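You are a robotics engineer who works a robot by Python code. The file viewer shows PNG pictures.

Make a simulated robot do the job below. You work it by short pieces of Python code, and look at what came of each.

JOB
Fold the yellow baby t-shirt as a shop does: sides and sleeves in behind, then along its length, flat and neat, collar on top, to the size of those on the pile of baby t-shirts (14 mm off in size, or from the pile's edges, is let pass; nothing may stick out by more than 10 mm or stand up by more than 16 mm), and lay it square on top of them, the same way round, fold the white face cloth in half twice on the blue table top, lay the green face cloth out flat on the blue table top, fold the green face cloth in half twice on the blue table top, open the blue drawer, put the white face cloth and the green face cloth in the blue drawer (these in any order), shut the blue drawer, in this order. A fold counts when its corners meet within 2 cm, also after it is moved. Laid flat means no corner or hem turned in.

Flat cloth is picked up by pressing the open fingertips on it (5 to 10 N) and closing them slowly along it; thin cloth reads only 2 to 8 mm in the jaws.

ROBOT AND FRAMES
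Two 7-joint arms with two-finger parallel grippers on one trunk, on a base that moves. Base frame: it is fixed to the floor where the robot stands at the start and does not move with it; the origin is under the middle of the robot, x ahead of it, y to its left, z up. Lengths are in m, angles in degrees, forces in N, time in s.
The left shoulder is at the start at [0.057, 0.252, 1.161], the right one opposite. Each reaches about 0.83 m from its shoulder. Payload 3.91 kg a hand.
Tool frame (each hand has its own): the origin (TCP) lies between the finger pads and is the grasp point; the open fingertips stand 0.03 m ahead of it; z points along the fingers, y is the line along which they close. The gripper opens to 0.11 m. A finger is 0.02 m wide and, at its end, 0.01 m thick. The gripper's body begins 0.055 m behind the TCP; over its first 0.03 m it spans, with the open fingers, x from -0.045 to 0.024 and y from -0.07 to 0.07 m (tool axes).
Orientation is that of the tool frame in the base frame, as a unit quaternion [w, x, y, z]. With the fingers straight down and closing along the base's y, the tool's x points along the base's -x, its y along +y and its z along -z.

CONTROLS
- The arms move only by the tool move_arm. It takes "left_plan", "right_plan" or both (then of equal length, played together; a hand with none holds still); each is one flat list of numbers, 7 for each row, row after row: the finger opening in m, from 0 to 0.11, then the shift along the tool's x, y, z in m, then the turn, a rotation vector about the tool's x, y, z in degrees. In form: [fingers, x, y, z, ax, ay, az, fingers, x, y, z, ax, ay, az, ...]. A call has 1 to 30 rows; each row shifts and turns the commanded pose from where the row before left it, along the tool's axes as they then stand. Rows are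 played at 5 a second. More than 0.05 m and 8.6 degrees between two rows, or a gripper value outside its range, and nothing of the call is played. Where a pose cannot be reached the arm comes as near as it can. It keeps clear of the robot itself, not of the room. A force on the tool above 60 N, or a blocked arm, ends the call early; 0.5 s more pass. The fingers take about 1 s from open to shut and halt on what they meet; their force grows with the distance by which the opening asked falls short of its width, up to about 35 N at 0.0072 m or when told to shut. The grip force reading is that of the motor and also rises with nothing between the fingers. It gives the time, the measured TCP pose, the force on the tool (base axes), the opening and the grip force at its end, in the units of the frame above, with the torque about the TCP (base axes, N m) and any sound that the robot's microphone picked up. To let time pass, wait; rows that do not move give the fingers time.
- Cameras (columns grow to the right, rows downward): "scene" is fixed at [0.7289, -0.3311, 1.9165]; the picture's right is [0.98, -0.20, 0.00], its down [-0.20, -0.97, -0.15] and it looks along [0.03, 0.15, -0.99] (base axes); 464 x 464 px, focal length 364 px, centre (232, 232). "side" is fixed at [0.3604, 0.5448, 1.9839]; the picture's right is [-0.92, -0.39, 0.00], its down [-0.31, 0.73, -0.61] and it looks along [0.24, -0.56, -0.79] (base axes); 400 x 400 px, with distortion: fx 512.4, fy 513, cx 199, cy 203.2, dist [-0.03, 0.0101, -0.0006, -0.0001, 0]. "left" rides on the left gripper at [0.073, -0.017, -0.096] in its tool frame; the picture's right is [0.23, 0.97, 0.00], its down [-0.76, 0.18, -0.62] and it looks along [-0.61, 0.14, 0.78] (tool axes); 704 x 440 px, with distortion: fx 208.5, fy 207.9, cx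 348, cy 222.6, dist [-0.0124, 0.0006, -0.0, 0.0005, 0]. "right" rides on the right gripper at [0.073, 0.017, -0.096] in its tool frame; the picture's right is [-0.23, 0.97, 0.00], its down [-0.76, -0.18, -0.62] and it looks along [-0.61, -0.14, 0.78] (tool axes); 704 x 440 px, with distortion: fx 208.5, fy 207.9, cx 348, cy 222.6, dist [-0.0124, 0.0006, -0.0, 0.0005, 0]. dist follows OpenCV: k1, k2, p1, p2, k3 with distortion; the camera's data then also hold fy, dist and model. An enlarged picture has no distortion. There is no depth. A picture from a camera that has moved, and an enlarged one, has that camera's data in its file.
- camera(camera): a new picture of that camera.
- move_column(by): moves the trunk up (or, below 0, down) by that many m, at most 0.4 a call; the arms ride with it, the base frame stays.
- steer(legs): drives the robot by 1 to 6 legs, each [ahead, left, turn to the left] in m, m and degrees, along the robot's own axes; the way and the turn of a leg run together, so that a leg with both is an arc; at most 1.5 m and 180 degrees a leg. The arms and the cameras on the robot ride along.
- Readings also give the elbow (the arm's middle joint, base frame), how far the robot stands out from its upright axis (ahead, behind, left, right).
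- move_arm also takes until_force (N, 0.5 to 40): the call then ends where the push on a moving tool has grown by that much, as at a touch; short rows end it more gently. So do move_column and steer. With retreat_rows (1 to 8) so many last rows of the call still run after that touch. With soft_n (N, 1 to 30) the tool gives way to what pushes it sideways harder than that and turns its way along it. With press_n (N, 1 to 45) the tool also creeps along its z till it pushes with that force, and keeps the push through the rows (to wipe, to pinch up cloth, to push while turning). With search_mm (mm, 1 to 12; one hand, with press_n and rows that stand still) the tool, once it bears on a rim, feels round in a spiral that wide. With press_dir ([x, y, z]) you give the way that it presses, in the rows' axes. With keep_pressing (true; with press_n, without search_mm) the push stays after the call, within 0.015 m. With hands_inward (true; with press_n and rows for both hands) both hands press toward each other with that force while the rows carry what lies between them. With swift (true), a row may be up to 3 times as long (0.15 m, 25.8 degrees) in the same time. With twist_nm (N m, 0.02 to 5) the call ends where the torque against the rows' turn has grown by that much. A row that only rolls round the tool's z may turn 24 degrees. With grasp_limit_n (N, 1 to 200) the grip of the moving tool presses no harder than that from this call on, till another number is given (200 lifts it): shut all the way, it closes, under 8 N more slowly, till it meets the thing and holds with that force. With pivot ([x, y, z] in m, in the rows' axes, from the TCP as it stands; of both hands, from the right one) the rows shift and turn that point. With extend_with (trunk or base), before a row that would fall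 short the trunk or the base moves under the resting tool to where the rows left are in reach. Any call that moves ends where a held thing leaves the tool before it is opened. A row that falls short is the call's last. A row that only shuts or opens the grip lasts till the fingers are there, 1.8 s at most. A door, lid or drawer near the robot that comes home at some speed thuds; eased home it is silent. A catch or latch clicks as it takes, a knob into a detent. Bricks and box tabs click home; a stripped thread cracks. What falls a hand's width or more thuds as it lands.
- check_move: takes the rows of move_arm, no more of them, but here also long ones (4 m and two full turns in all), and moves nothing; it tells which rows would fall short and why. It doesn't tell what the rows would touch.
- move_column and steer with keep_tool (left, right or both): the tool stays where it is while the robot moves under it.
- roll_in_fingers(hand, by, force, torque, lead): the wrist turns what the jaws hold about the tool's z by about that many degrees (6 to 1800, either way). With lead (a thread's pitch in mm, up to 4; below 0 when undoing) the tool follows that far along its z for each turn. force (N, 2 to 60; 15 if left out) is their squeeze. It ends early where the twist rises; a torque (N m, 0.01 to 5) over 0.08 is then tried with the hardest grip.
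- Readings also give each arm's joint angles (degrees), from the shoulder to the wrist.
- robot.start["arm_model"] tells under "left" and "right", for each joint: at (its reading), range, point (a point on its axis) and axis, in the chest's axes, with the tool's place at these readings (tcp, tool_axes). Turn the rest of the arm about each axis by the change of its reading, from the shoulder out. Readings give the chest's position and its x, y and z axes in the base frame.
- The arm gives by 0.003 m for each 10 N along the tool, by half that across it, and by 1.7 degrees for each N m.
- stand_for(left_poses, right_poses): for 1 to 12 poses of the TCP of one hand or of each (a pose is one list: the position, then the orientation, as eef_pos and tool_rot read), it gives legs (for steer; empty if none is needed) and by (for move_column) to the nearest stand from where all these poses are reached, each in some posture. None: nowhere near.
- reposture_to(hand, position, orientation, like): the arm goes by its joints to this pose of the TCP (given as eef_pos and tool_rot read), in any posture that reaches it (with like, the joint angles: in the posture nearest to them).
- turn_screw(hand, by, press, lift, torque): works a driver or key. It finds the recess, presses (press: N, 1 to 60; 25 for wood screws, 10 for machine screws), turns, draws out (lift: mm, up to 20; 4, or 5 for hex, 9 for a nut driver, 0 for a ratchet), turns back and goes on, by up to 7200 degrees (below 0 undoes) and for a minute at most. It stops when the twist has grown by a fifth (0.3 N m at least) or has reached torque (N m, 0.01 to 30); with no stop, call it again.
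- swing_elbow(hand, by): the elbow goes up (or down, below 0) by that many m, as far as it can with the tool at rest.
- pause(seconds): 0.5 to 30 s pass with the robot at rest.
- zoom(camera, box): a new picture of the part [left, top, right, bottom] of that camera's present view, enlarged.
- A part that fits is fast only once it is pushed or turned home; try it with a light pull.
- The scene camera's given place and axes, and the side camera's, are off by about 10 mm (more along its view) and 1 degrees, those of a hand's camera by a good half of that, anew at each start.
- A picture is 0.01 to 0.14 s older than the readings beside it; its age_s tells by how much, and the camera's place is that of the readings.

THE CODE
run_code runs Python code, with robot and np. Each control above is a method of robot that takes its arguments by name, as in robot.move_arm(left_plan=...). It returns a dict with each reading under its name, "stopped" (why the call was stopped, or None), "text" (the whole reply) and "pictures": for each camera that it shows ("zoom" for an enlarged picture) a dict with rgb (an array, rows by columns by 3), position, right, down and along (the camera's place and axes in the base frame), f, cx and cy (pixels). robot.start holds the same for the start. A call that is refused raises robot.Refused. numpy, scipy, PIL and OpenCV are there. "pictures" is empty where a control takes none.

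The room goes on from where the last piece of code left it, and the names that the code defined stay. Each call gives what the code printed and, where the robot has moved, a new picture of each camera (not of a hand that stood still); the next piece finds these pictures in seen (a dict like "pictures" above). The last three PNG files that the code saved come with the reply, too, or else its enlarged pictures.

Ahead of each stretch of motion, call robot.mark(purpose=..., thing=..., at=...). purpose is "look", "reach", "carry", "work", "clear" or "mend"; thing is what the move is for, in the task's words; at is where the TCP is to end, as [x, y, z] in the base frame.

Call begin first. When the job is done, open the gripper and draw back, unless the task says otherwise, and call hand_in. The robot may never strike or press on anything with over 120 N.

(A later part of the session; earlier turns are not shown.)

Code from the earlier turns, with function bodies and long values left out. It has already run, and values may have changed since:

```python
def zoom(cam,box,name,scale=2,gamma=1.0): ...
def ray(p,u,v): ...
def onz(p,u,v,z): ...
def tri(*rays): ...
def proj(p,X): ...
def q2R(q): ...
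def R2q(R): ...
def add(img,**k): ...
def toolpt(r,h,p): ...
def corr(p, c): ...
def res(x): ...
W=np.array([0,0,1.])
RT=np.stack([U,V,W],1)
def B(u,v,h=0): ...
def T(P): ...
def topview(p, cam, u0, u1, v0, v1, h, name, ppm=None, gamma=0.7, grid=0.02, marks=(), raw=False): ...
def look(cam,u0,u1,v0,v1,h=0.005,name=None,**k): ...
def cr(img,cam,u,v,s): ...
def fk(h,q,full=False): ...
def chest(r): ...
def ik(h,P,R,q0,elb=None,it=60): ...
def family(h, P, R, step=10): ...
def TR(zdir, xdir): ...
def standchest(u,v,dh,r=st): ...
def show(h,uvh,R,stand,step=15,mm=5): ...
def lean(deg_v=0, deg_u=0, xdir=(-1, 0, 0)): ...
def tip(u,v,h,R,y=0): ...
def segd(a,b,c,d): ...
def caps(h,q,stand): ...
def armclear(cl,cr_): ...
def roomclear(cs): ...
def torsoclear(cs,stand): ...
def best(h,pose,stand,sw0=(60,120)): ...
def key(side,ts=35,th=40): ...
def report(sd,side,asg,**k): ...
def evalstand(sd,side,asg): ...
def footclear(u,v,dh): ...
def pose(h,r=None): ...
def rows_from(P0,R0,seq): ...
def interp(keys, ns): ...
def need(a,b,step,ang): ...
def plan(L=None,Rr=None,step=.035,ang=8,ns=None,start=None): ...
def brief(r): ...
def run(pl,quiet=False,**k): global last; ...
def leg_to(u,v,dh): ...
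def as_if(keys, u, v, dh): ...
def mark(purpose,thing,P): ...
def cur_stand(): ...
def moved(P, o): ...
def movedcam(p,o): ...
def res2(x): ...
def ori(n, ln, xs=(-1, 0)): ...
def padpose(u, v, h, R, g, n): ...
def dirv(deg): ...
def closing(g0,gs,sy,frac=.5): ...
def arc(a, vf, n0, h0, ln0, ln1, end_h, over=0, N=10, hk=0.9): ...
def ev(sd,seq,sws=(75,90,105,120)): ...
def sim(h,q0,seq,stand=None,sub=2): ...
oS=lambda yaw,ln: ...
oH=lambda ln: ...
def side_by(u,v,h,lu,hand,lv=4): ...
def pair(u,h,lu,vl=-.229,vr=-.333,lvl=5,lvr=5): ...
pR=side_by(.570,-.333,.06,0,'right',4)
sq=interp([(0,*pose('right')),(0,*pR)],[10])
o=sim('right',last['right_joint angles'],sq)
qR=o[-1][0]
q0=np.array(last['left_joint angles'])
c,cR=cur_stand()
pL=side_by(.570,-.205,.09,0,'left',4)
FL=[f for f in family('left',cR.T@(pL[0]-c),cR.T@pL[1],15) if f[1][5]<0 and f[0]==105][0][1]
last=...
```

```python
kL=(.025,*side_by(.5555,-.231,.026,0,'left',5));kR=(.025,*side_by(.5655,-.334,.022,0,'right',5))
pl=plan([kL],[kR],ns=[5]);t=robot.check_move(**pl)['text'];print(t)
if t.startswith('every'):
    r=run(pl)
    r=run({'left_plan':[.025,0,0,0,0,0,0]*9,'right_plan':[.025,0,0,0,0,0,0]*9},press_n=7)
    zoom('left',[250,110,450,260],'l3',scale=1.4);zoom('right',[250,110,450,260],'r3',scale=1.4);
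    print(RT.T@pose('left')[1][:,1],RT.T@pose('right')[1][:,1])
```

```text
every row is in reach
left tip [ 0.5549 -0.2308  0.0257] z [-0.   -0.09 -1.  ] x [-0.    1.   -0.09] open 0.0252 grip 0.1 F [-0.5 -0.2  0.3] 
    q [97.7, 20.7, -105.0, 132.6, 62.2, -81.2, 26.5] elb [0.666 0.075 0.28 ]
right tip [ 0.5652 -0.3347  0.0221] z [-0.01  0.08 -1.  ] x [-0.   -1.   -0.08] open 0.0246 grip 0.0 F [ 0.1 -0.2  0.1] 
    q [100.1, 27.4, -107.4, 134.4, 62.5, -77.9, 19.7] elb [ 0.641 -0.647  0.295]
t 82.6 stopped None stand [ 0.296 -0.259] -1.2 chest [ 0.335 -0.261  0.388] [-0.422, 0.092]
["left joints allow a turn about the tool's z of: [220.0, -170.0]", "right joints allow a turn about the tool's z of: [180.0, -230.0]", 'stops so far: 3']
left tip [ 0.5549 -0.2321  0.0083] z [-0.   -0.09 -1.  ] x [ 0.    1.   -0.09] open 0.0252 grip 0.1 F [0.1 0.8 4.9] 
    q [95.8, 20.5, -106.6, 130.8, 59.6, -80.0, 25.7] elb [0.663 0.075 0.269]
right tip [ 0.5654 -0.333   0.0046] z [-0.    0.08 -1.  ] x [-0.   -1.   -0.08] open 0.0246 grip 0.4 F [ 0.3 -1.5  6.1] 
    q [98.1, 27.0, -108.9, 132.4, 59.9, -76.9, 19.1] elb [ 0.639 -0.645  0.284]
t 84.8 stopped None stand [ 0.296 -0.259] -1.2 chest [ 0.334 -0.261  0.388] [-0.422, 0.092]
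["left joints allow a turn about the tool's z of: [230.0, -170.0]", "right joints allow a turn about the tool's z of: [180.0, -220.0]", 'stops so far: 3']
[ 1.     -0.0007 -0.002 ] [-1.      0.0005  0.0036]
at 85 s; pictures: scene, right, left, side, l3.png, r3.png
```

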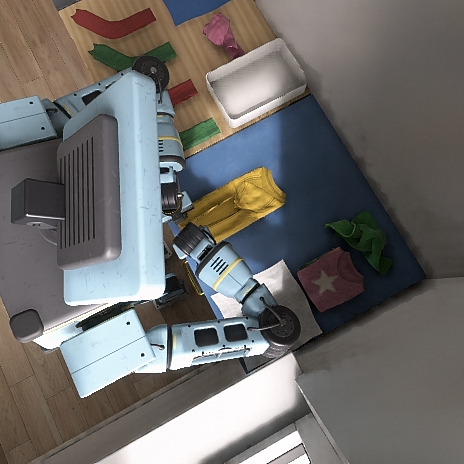

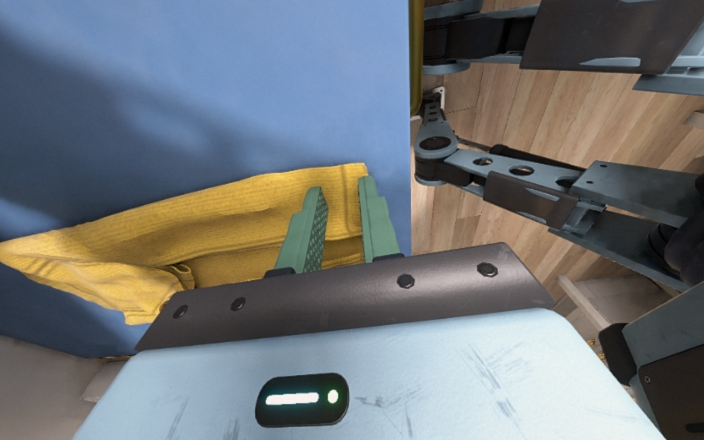

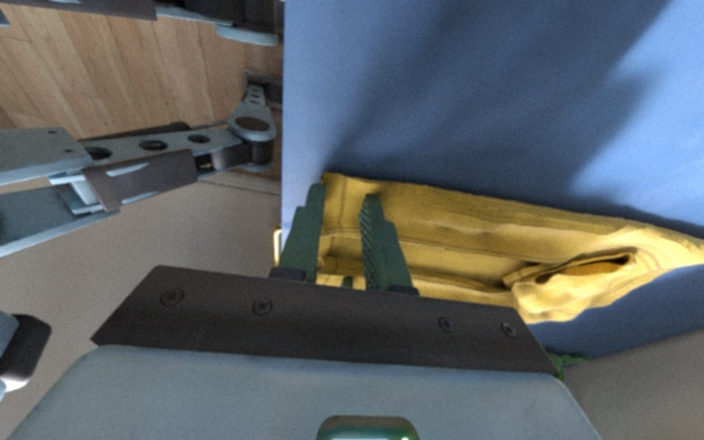

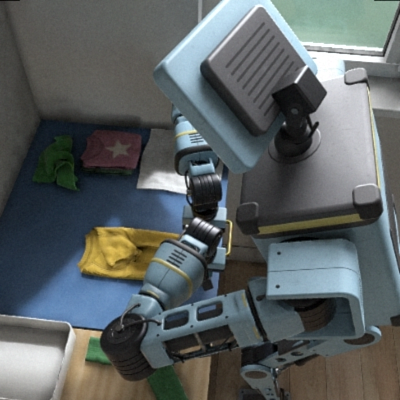

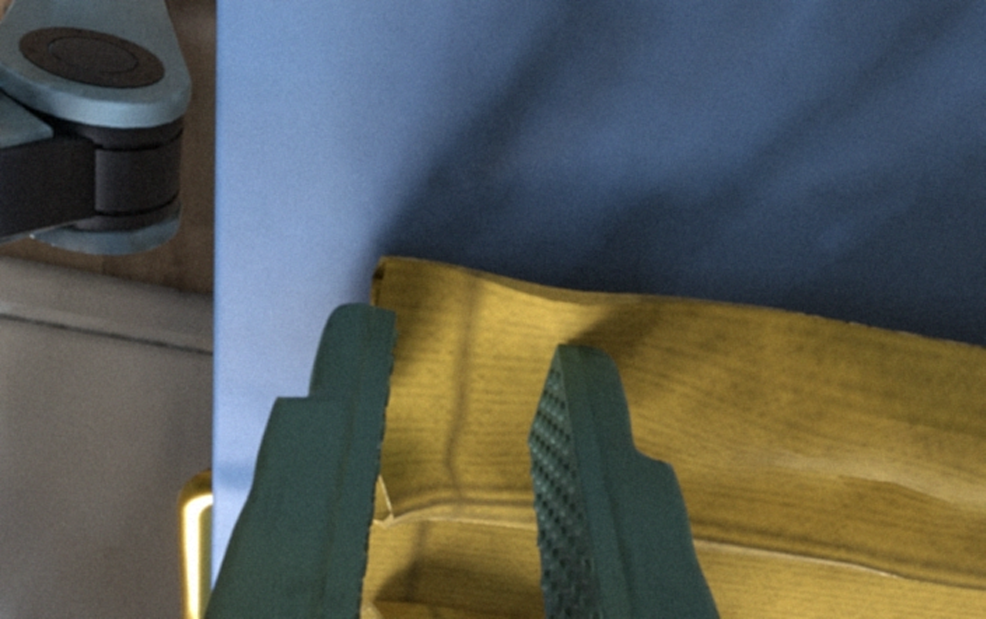

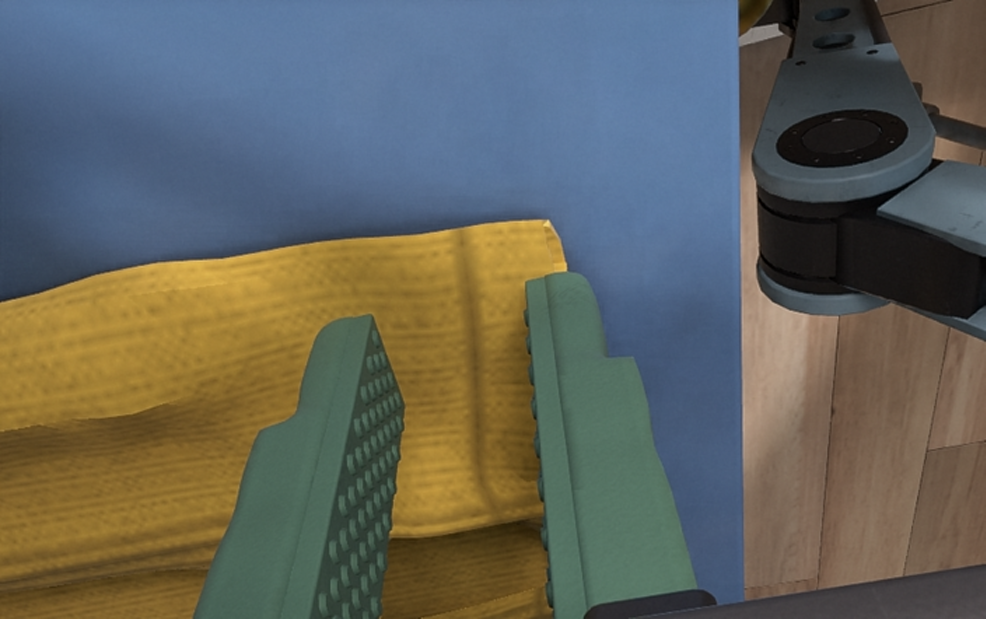

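```python
mark('work','yellow baby t-shirt, pinch hem',pose('left')[0])
gs=[.021,.017,.013,.009,.005,0]
r=run({'left_plan':closing(.025,gs,+1),'right_plan':closing(.025,gs,-1)},press_n=7)
tl=T(toolpt(last,'left',(0,0,.03)));tr=T(toolpt(last,'right',(0,0,.03)))
def lenarc(t0,hand,ts,u_end,h_end,lu_end,v_end,hk=.10):
    out=[]
    for t in ts:
        ph=np.pi*t;s=(1-np.cos(ph))/2
        out.append((0,*side_by(t0[0]+(u_end-t0[0])*s,t0[1]+(v_end-t0[1])*s,t0[2]+(h_end-t0[2])*t+hk*np.sin(ph),lu_end*t,hand,5)))
    return out
ts=np.arange(1,21)/20
AL=lenarc(tl,'left',ts,.826,.047,18,tl[1]+.007);AR=lenarc(tr,'right',ts,.836,.043,18,tr[1]+.005)
print(robot.check_move(left_plan=rows_from(*pose('left'),AL),right_plan=rows_from(*pose('right'),AR))['text'])
c,cR=cur_stand();oR=sim('right',last['right_joint angles'],AR);print([round(roomclear(caps('right',o[0],(c,cR))[:2]),3) for o in oR])
mark('work','yellow baby t-shirt, fold along its length',AL[-1][1])
r=run({'left_plan':rows_from(*pose('left'),AL[:5]),'right_plan':rows_from(*pose('right'),AR[:5])})
zoom('left',[220,90,520,300],'l3',scale=1.4);zoom('right',[200,90,500,300],'r3',scale=1.4);
```

```text
left tip [ 0.563  -0.233   0.0078] z [-0.   -0.09 -1.  ] x [ 0.    1.   -0.09] open 0.002 grip 6.2 F [-1.9  0.8  7.4] 
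    q [96.2, 20.7, -106.1, 129.4, 60.6, -79.6, 23.8] elb [0.663 0.075 0.271]
right tip [ 0.5731 -0.3324  0.0044] z [-0.    0.08 -1.  ] x [ 0.   -1.   -0.08] open 0.0025 grip 4.6 F [-1.9 -0.1  6.3] 
    q [98.3, 27.3, -108.3, 131.1, 60.9, -76.2, 17.2] elb [ 0.638 -0.647  0.285]
t 91.0 stopped None stand [ 0.296 -0.259] -1.2 chest [ 0.334 -0.261  0.388] [-0.422, 0.092]
["left joints allow a turn about the tool's z of: [220.0, -180.0]", "right joints allow a turn about the tool's z of: [180.0, -220.0]", 'stops so far: 3']
every row is in reach
[np.float64(0.058), np.float64(0.065), np.float64(0.063), np.float64(0.061), np.float64(0.059), np.float64(0.058), np.float64(0.059), np.float64(0.061), np.float64(0.065), np.float64(0.071), np.float64(0.078), np.float64(0.086), np.float64(0.096), np.float64(0.108), np.float64(0.119), np.float64(0.131), np.float64(0.139), np.float64(0.143), np.float64(0.146), np.float64(0.148)]
left tip [ 0.6024 -0.2312  0.0861] z [-0.08 -0.08 -0.99] x [-0.01  1.   -0.08] open 0.0017 grip 5.7 F [0.2 0.1 0. ] 
    q [103.9, 23.8, -95.1, 127.1, 79.8, -82.6, 15.2] elb [0.672 0.091 0.32 ]
right tip [ 0.6129 -0.3322  0.0823] z [-0.07  0.09 -0.99] x [-0.01 -1.   -0.09] open 0.0025 grip 3.9 F [-0.5  0.1 -0.4] 
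    q [106.6, 29.6, -98.0, 128.3, 80.8, -79.4, 8.3] elb [ 0.645 -0.658  0.334]
t 92.6 stopped None stand [ 0.296 -0.259] -1.2 chest [ 0.335 -0.261  0.388] [-0.422, 0.092]
["left joints allow a turn about the tool's z of: [190.0, -160.0]", "right joints allow a turn about the tool's z of: [170.0, -180.0]", 'stops so far: 3']
at 93 s; pictures: scene, right, left, side, l3.png, r3.png
```

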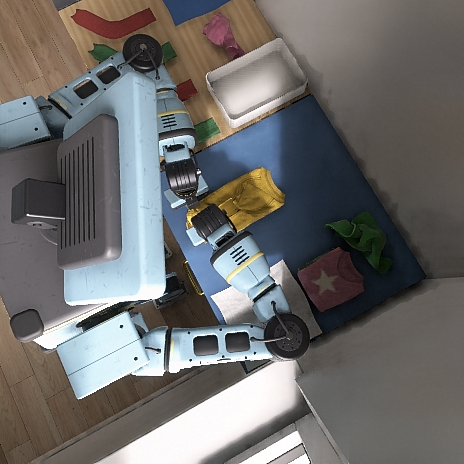

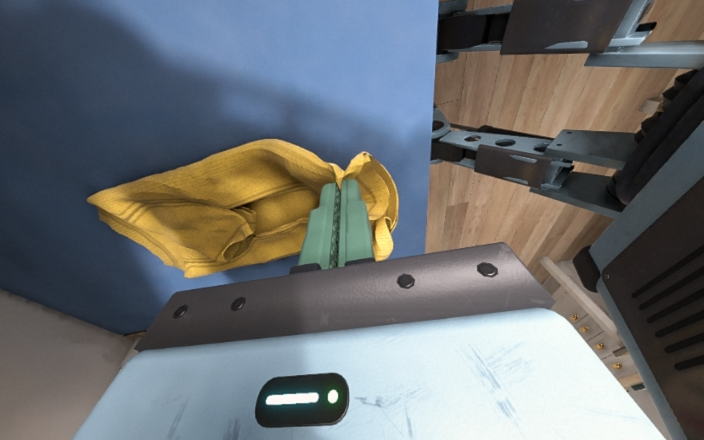

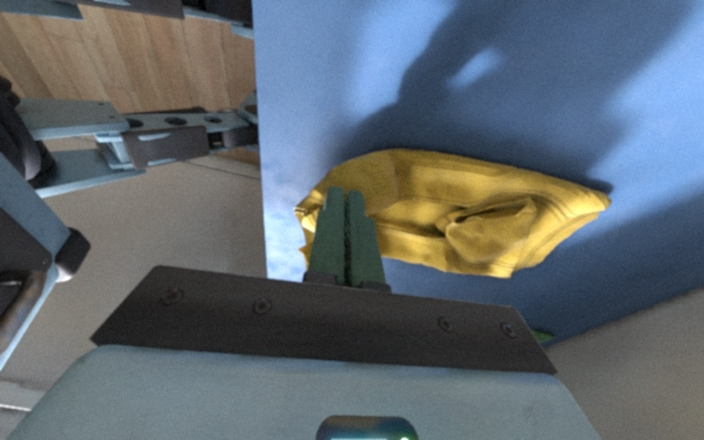

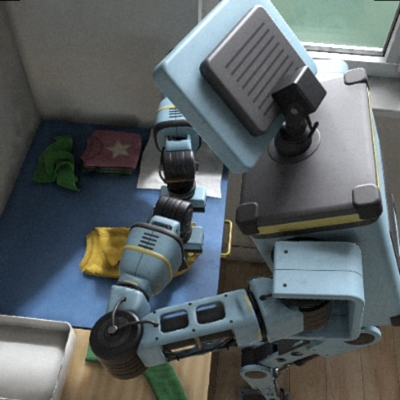

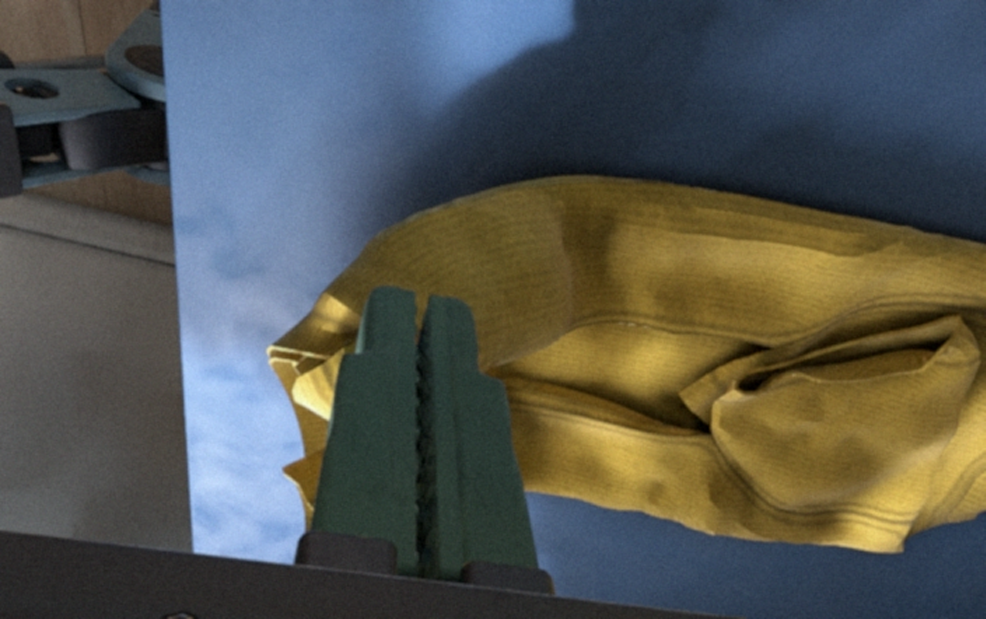

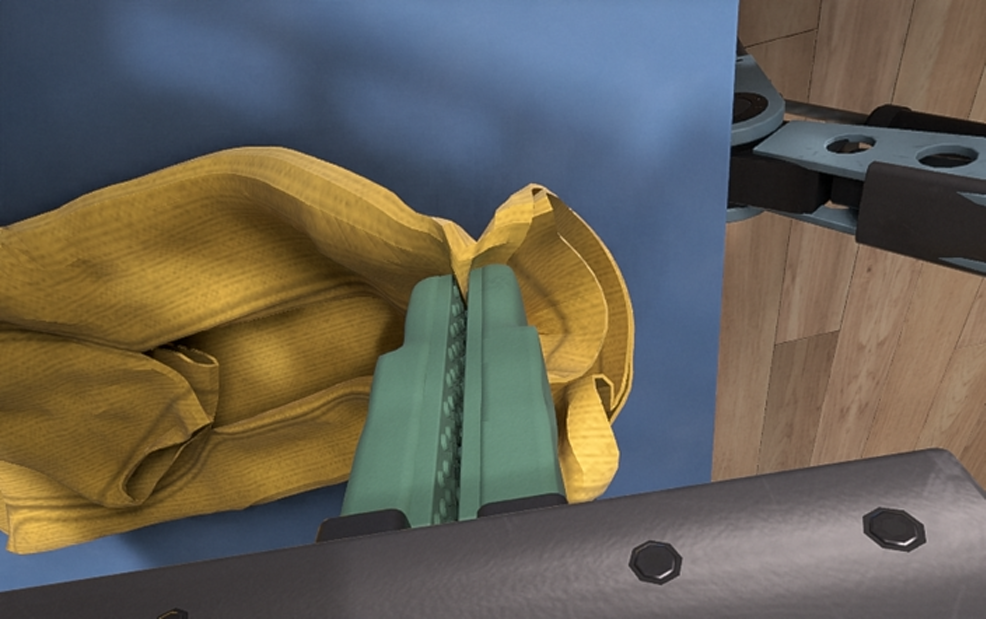

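```python
mark('mend','yellow baby t-shirt, lay the hem back',B(.565,-.333,.04))
KL=[(.02,*side_by(.570,-.230,.065,-3,'left',5)),(.033,*side_by(.555,-.230,.045,-6,'left',5)),(.033,*side_by(.552,-.230,.042,-6,'left',5)),(.033,*side_by(.552,-.230,.040,-6,'left',5))]
KR=[(0,*side_by(.578,-.333,.045,0,'right',5)),(0,*side_by(.569,-.333,.010,-3,'right',5)),(.022,*side_by(.562,-.333,.011,-5,'right',5)),(.033,*side_by(.558,-.333,.036,-6,'right',5))]
r=run(plan(KL,KR,ns=[4,4,3,3]))
look('right',.51,.64,-.39,-.17,name='rt',h=.006,gamma=1,grid=.01);look('left',.51,.64,-.39,-.17,name='lt',h=.012,gamma=1,grid=.01);look('scene',.52,.94,-.52,-.04,name='shirt');
```

```text
left tip [ 0.5518 -0.2304  0.0395] z [ 0.11 -0.09 -0.99] x [ 0.01  1.   -0.09] open 0.0333 grip 0.1 F [-0.4  0.1  0. ] 
    q [99.3, 18.1, -106.1, 137.1, 57.0, -86.2, 33.4] elb [0.672 0.06  0.286]
right tip [ 0.5574 -0.3329  0.0357] z [ 0.1   0.09 -0.99] x [ 0.01 -1.   -0.09] open 0.0333 grip 0.2 F [-0.1  0.1 -0.4] 
    q [99.7, 25.9, -107.4, 140.0, 55.6, -83.4, 26.6] elb [ 0.645 -0.639  0.291]
t 96.2 stopped None stand [ 0.296 -0.259] -1.2 chest [ 0.335 -0.261  0.388] [-0.422, 0.092]
["left joints allow a turn about the tool's z of: [220.0, -160.0]", "right joints allow a turn about the tool's z of: [170.0, -230.0]", 'stops so far: 3']
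at 96 s; pictures: scene, right, left, side, rt.png, lt.png, shirt.png
```

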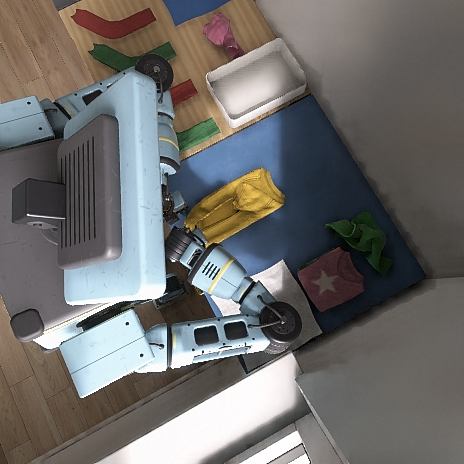

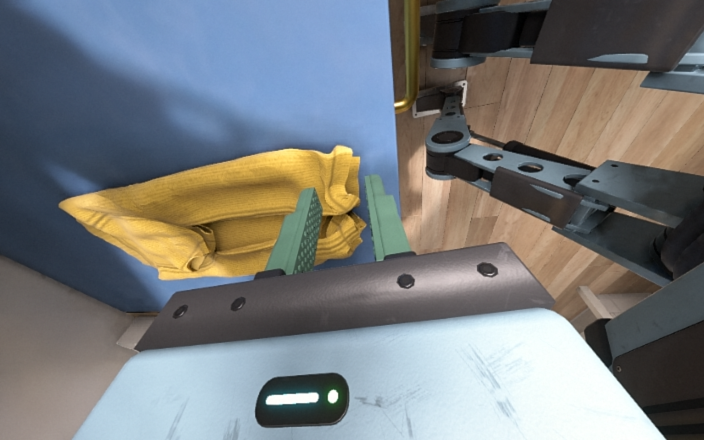

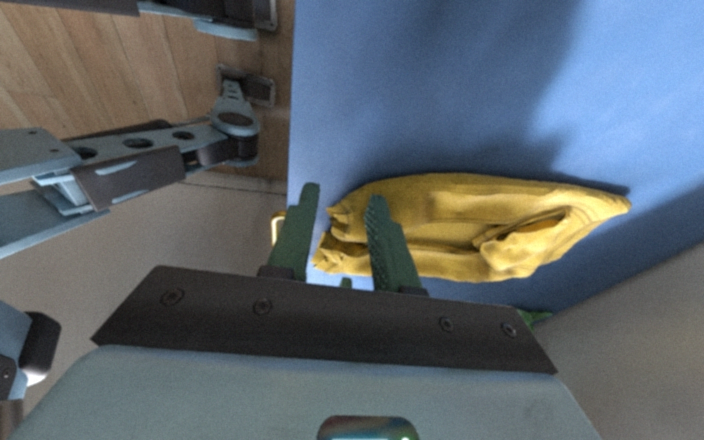

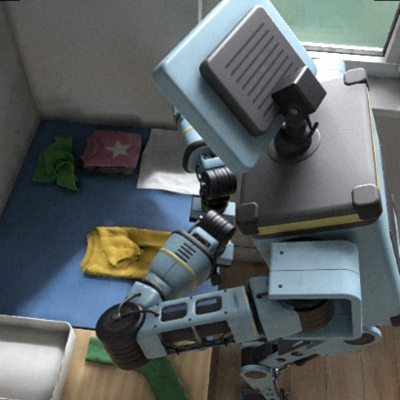

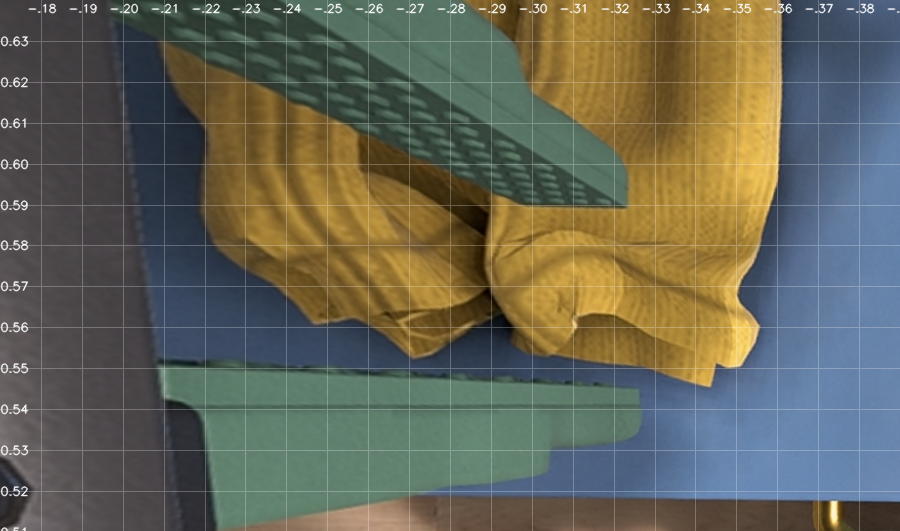

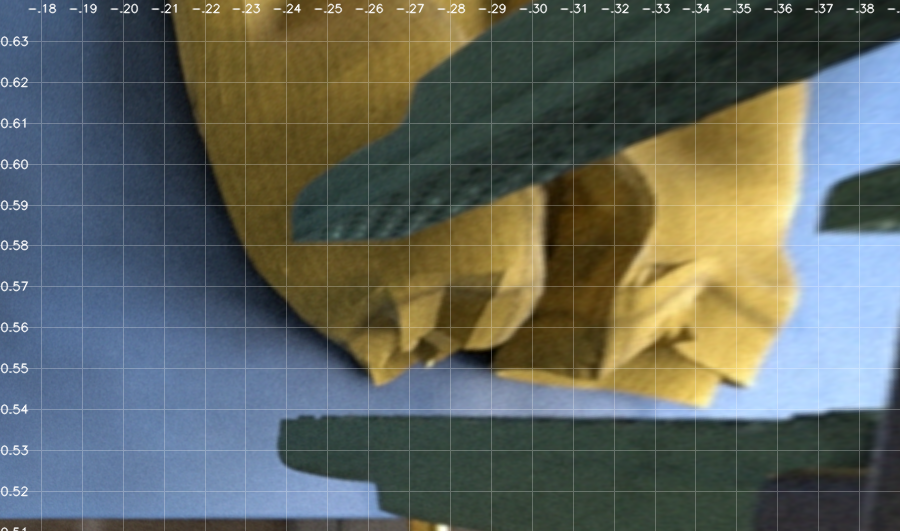

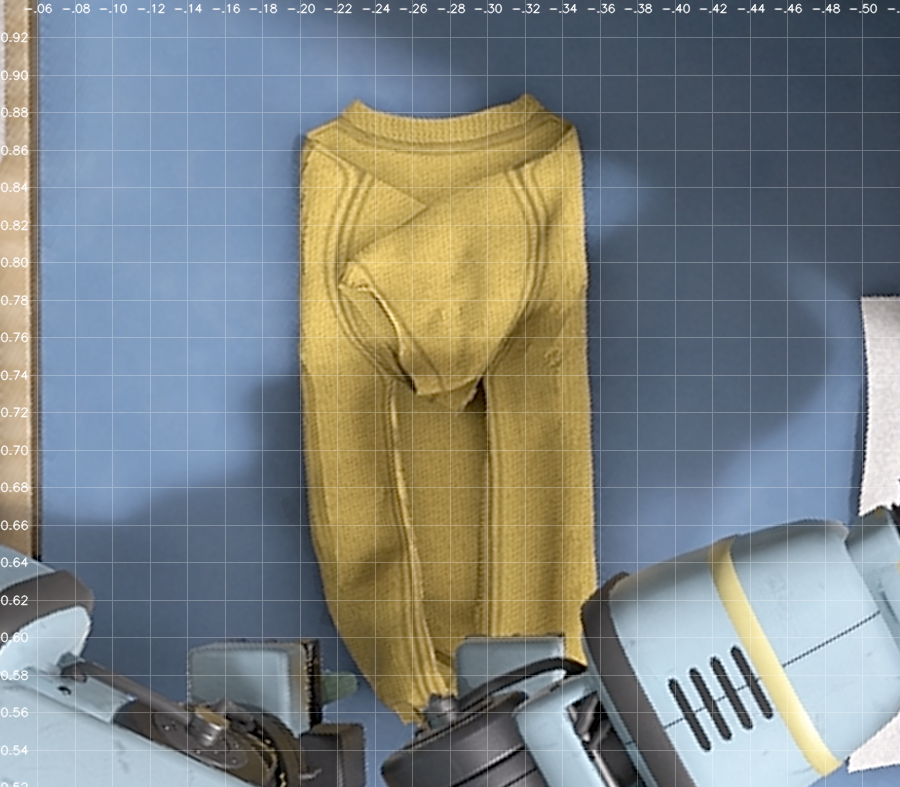

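```python
zoom('left',[290,170,410,290],'l3',scale=1.5,gamma=.8);zoom('right',[270,130,400,270],'r3',scale=1.5,gamma=.8)
```

```text
at 96 s; pictures: l3.png, r3.png
```

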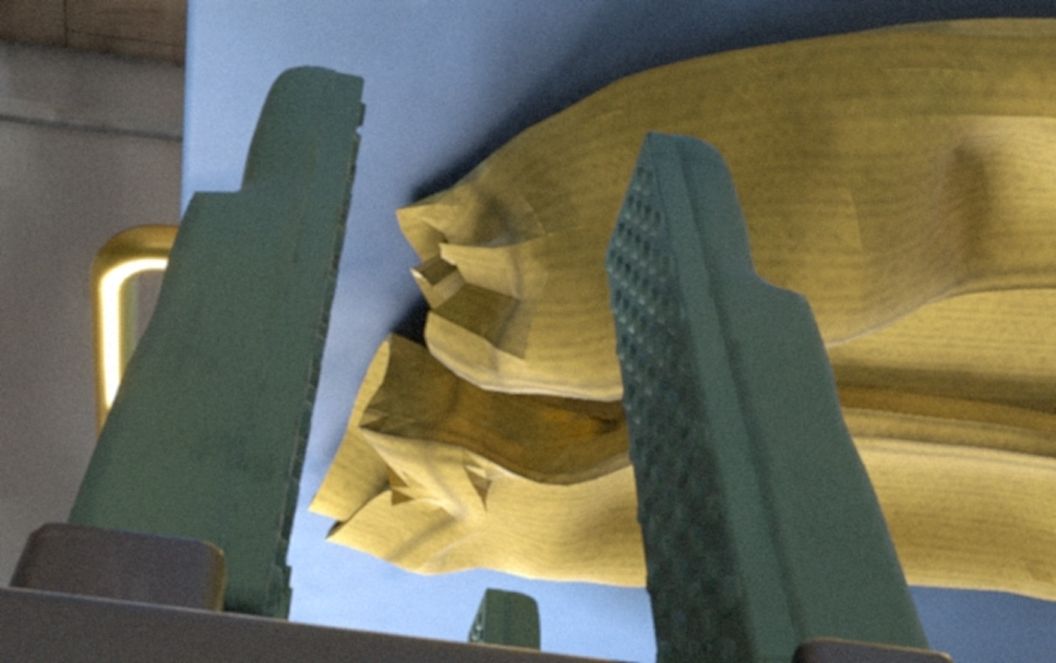

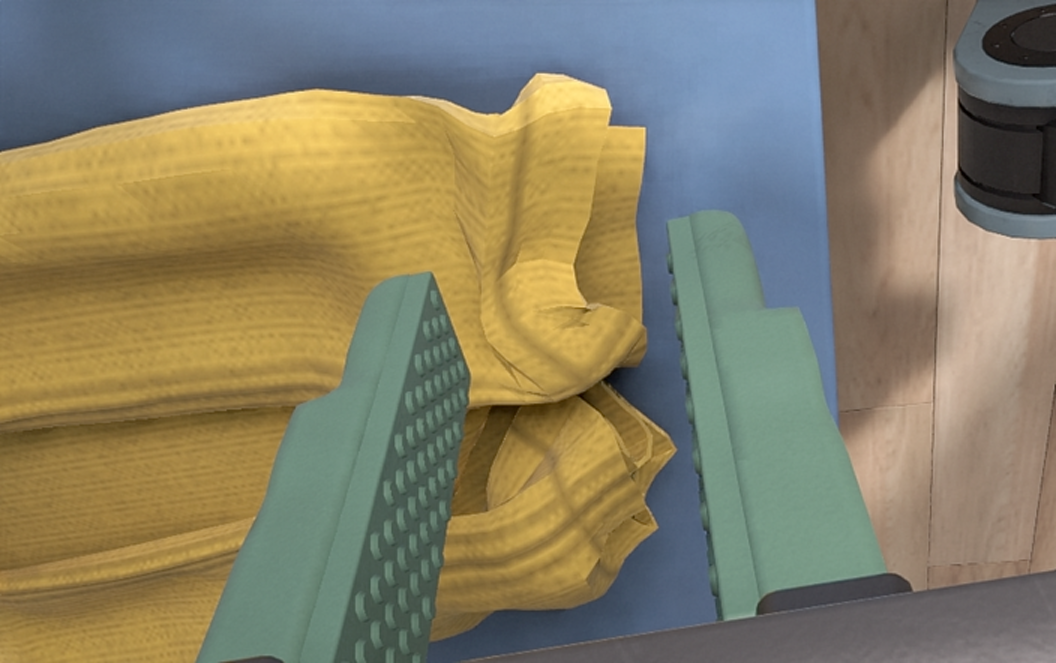

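```python
def oriX(xdeg,ln,lu=0):
    # tool x points to azimuth xdeg (table axes); body leans toward x by ln, and toward +u by lu
    a=np.radians(xdeg);x=np.array([np.cos(a),np.sin(a),0]);z=-(np.tan(np.radians(ln))*x+W+np.tan(np.radians(lu))*np.array([1,0,0]))
    return TR(z,x)
RL0=oriX(118,15);RR0=oriX(-90,8)
KL=[(.008,*tip(.567,-.255,.036,RL0)),(.008,*tip(.570,-.259,.024,RL0))]
KR=[(.012,*tip(.565,-.336,.030,RR0)),(.012,*tip(.567,-.336,.020,RR0))]
pl=plan(KL,KR,ns=[5,2]);t=robot.check_move(**pl)['text'];print(t)
c,cR=cur_stand();a=sim('left',last['left_joint angles'],KL)[-1];b=sim('right',last['right_joint angles'],KR)[-1];print(a,b,armclear(caps('left',a[0],(c,cR)),caps('right',b[0],(c,cR))))
if t.startswith('every'):
    mark('mend','yellow baby t-shirt, smooth the hem',KL[-1][1])
    r=run(pl)
    r=run({'left_plan':[.008,0,0,0,0,0,0]*9,'right_plan':[.012,0,0,0,0,0,0]*9},press_n=3.5)
    zoom('left',[250,110,450,260],'l3',scale=1.4);zoom('right',[250,110,450,260],'r3',scale=1.4);
```

```text
every row is in reach
(array([  90.8087,   21.6792, -101.6668,  133.8324,   48.044 ,  -82.2504,   54.1046]), np.float64(8.488293145152966e-07)) (array([  98.7109,   30.5982, -106.9023,  135.4081,   60.0901,  -75.3237,   17.7953]), np.float64(5.697460808568785e-07)) 0.028327956749591182
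left tip [ 0.5695 -0.2584  0.0245] z [ 0.12 -0.23 -0.97] x [-0.45  0.85 -0.26] open 0.0084 grip 0.0 F [-0.4 -0.4  0. ] 
    q [90.6, 21.8, -101.7, 133.8, 48.0, -82.1, 53.7] elb [0.651 0.081 0.246]
right tip [ 0.5675 -0.3357  0.0205] z [ 0.    0.13 -0.99] x [-0.   -0.99 -0.13] open 0.0123 grip 0.2 F [0.  0.  0.1] 
    q [99.1, 30.2, -107.4, 135.2, 60.1, -75.2, 18.2] elb [ 0.633 -0.662  0.292]
t 98.1 stopped None stand [ 0.296 -0.259] -1.2 chest [ 0.335 -0.26   0.389] [-0.422, 0.092]
["left joints allow a turn about the tool's z of: [210.0, -160.0]", "right joints allow a turn about the tool's z of: [180.0, -230.0]", 'stops so far: 3']
left tip [ 0.571  -0.2614  0.0149] z [ 0.12 -0.23 -0.97] x [-0.45  0.86 -0.26] open 0.0084 grip 0.0 F [-0.7 -0.1 -0.1] 
    q [89.7, 21.5, -102.4, 132.3, 46.9, -81.3, 53.1] elb [0.648 0.079 0.241]
right tip [ 0.5668 -0.3346  0.011 ] z [ 0.    0.13 -0.99] x [-0.   -0.99 -0.13] open 0.0123 grip 0.2 F [0.  0.  0.2] 
    q [98.0, 29.9, -108.2, 134.3, 58.6, -74.8, 18.1] elb [ 0.632 -0.66   0.286]
t 100.3 stopped None stand [ 0.296 -0.259] -1.2 chest [ 0.335 -0.261  0.389] [-0.422, 0.092]
["left joints allow a turn about the tool's z of: [200.0, -170.0]", "right joints allow a turn about the tool's z of: [190.0, -230.0]", 'stops so far: 3']
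at 100 s; pictures: scene, right, left, side, l3.png, r3.png
```

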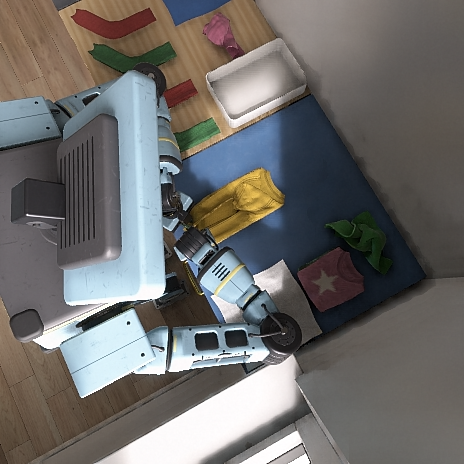

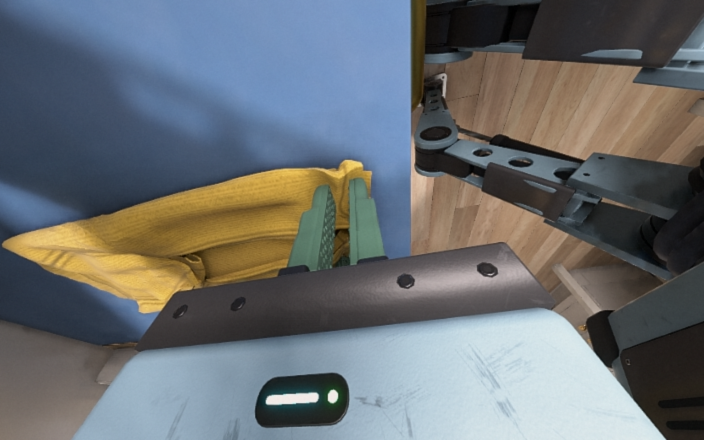

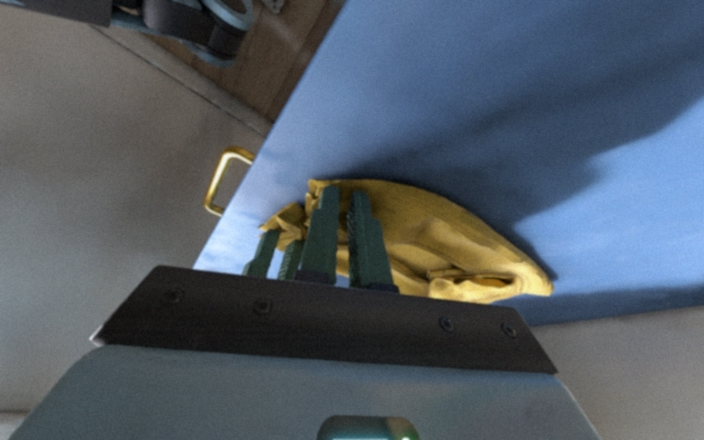

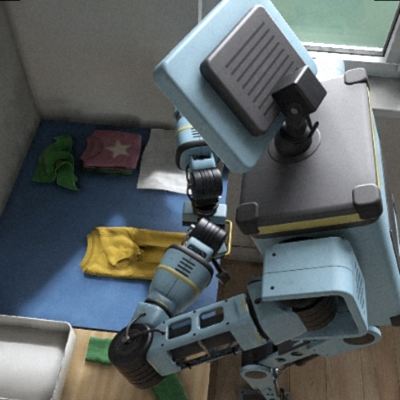

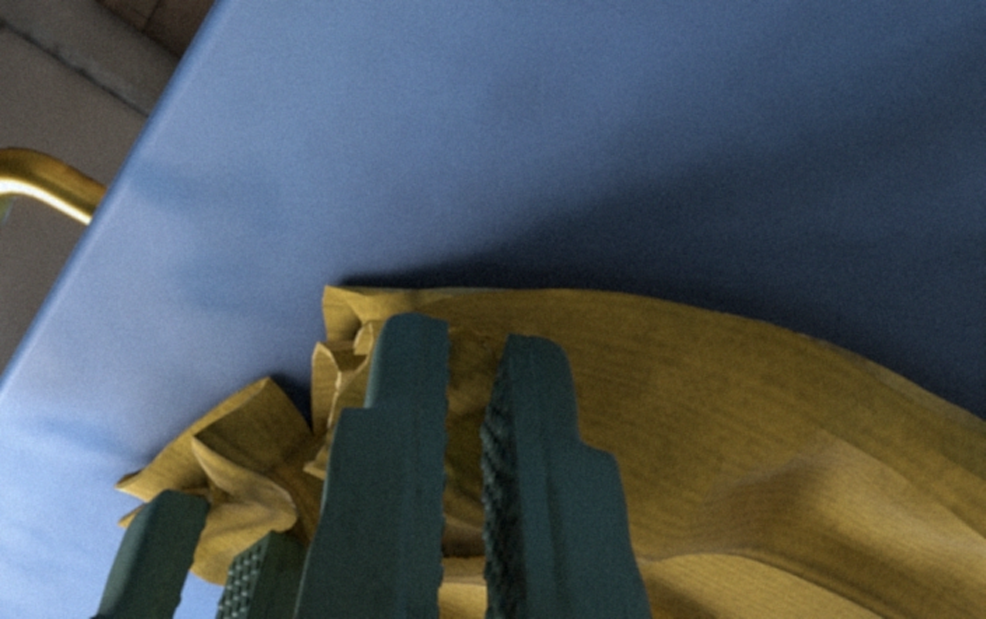

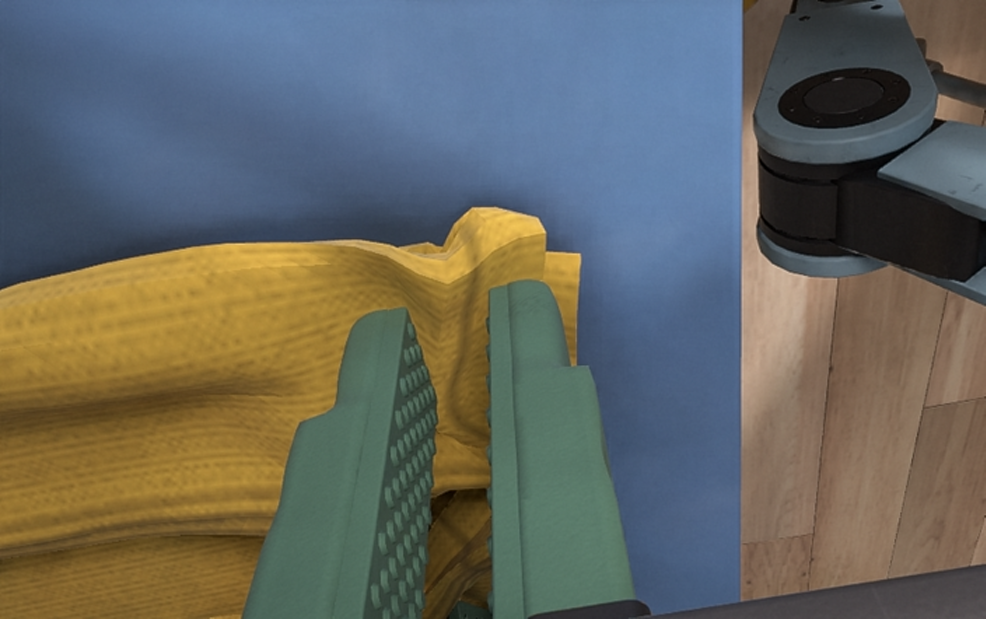

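```python
r=run({'left_plan':[.008,0,0,.002,0,0,0]*2+[.008,0,0,0,0,0,0]*4,'right_plan':[.012,0,0,.002,0,0,0]*2+[.012,0,0,0,0,0,0]*4},press_n=4)
def tipT(h): return T(toolpt(last,h,(0,0,.03)))
tl=tipT('left')
pl=plan([(.008,*tip(tl[0]-.006,tl[1]+.020,tl[2],oriX(104,14)))],[(.012,*pose('right'))],ns=[7])
r=run(pl,press_n=4)
zoom('left',[250,110,450,260],'l3',scale=1.4);zoom('right',[250,140,450,290],'r3',scale=1.4);look('scene',.52,.94,-.52,-.04,name='shirt');
```

```text
left tip [ 0.5713 -0.2627  0.009 ] z [ 0.12 -0.23 -0.97] x [-0.45  0.85 -0.26] open 0.0084 grip 0.0 F [-0.5  0.5  4.6] 
    q [89.0, 21.4, -102.8, 131.5, 45.9, -80.7, 52.8] elb [0.647 0.078 0.237]
right tip [ 0.5676 -0.3339  0.007 ] z [ 0.01  0.13 -0.99] x [ 0.   -0.99 -0.13] open 0.0123 grip 0.1 F [-0.3 -0.7  4.5] 
    q [97.5, 29.7, -108.4, 133.7, 57.9, -74.5, 17.9] elb [ 0.631 -0.659  0.283]
t 101.6 stopped None stand [ 0.296 -0.259] -1.2 chest [ 0.334 -0.26   0.389] [-0.422, 0.092]
["left joints allow a turn about the tool's z of: [200.0, -190.0]", "right joints allow a turn about the tool's z of: [190.0, -230.0]", 'stops so far: 3']
left tip [ 0.566  -0.2443  0.008 ] z [ 0.06 -0.24 -0.97] x [-0.24  0.94 -0.25] open 0.0084 grip 0.0 F [-0.2 -2.7  5.6] 
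    q [92.0, 25.2, -105.3, 133.2, 49.2, -75.5, 38.6] elb [0.648 0.1   0.254]
right tip [ 0.5675 -0.3339  0.0071] z [ 0.01  0.13 -0.99] x [ 0.   -0.99 -0.13] open 0.0123 grip 0.0 F [-0.2  0.2  3.5] 
    q [97.5, 29.7, -108.4, 133.7, 58.0, -74.5, 17.9] elb [ 0.631 -0.659  0.283]
t 103.4 stopped None stand [ 0.296 -0.259] -1.2 chest [ 0.334 -0.261  0.389] [-0.422, 0.092]
["left joints allow a turn about the tool's z of: [220.0, -190.0]", "right joints allow a turn about the tool's z of: [190.0, -230.0]", 'stops so far: 3']
at 104 s; pictures: scene, right, left, side, l3.png, r3.png, shirt.png
```

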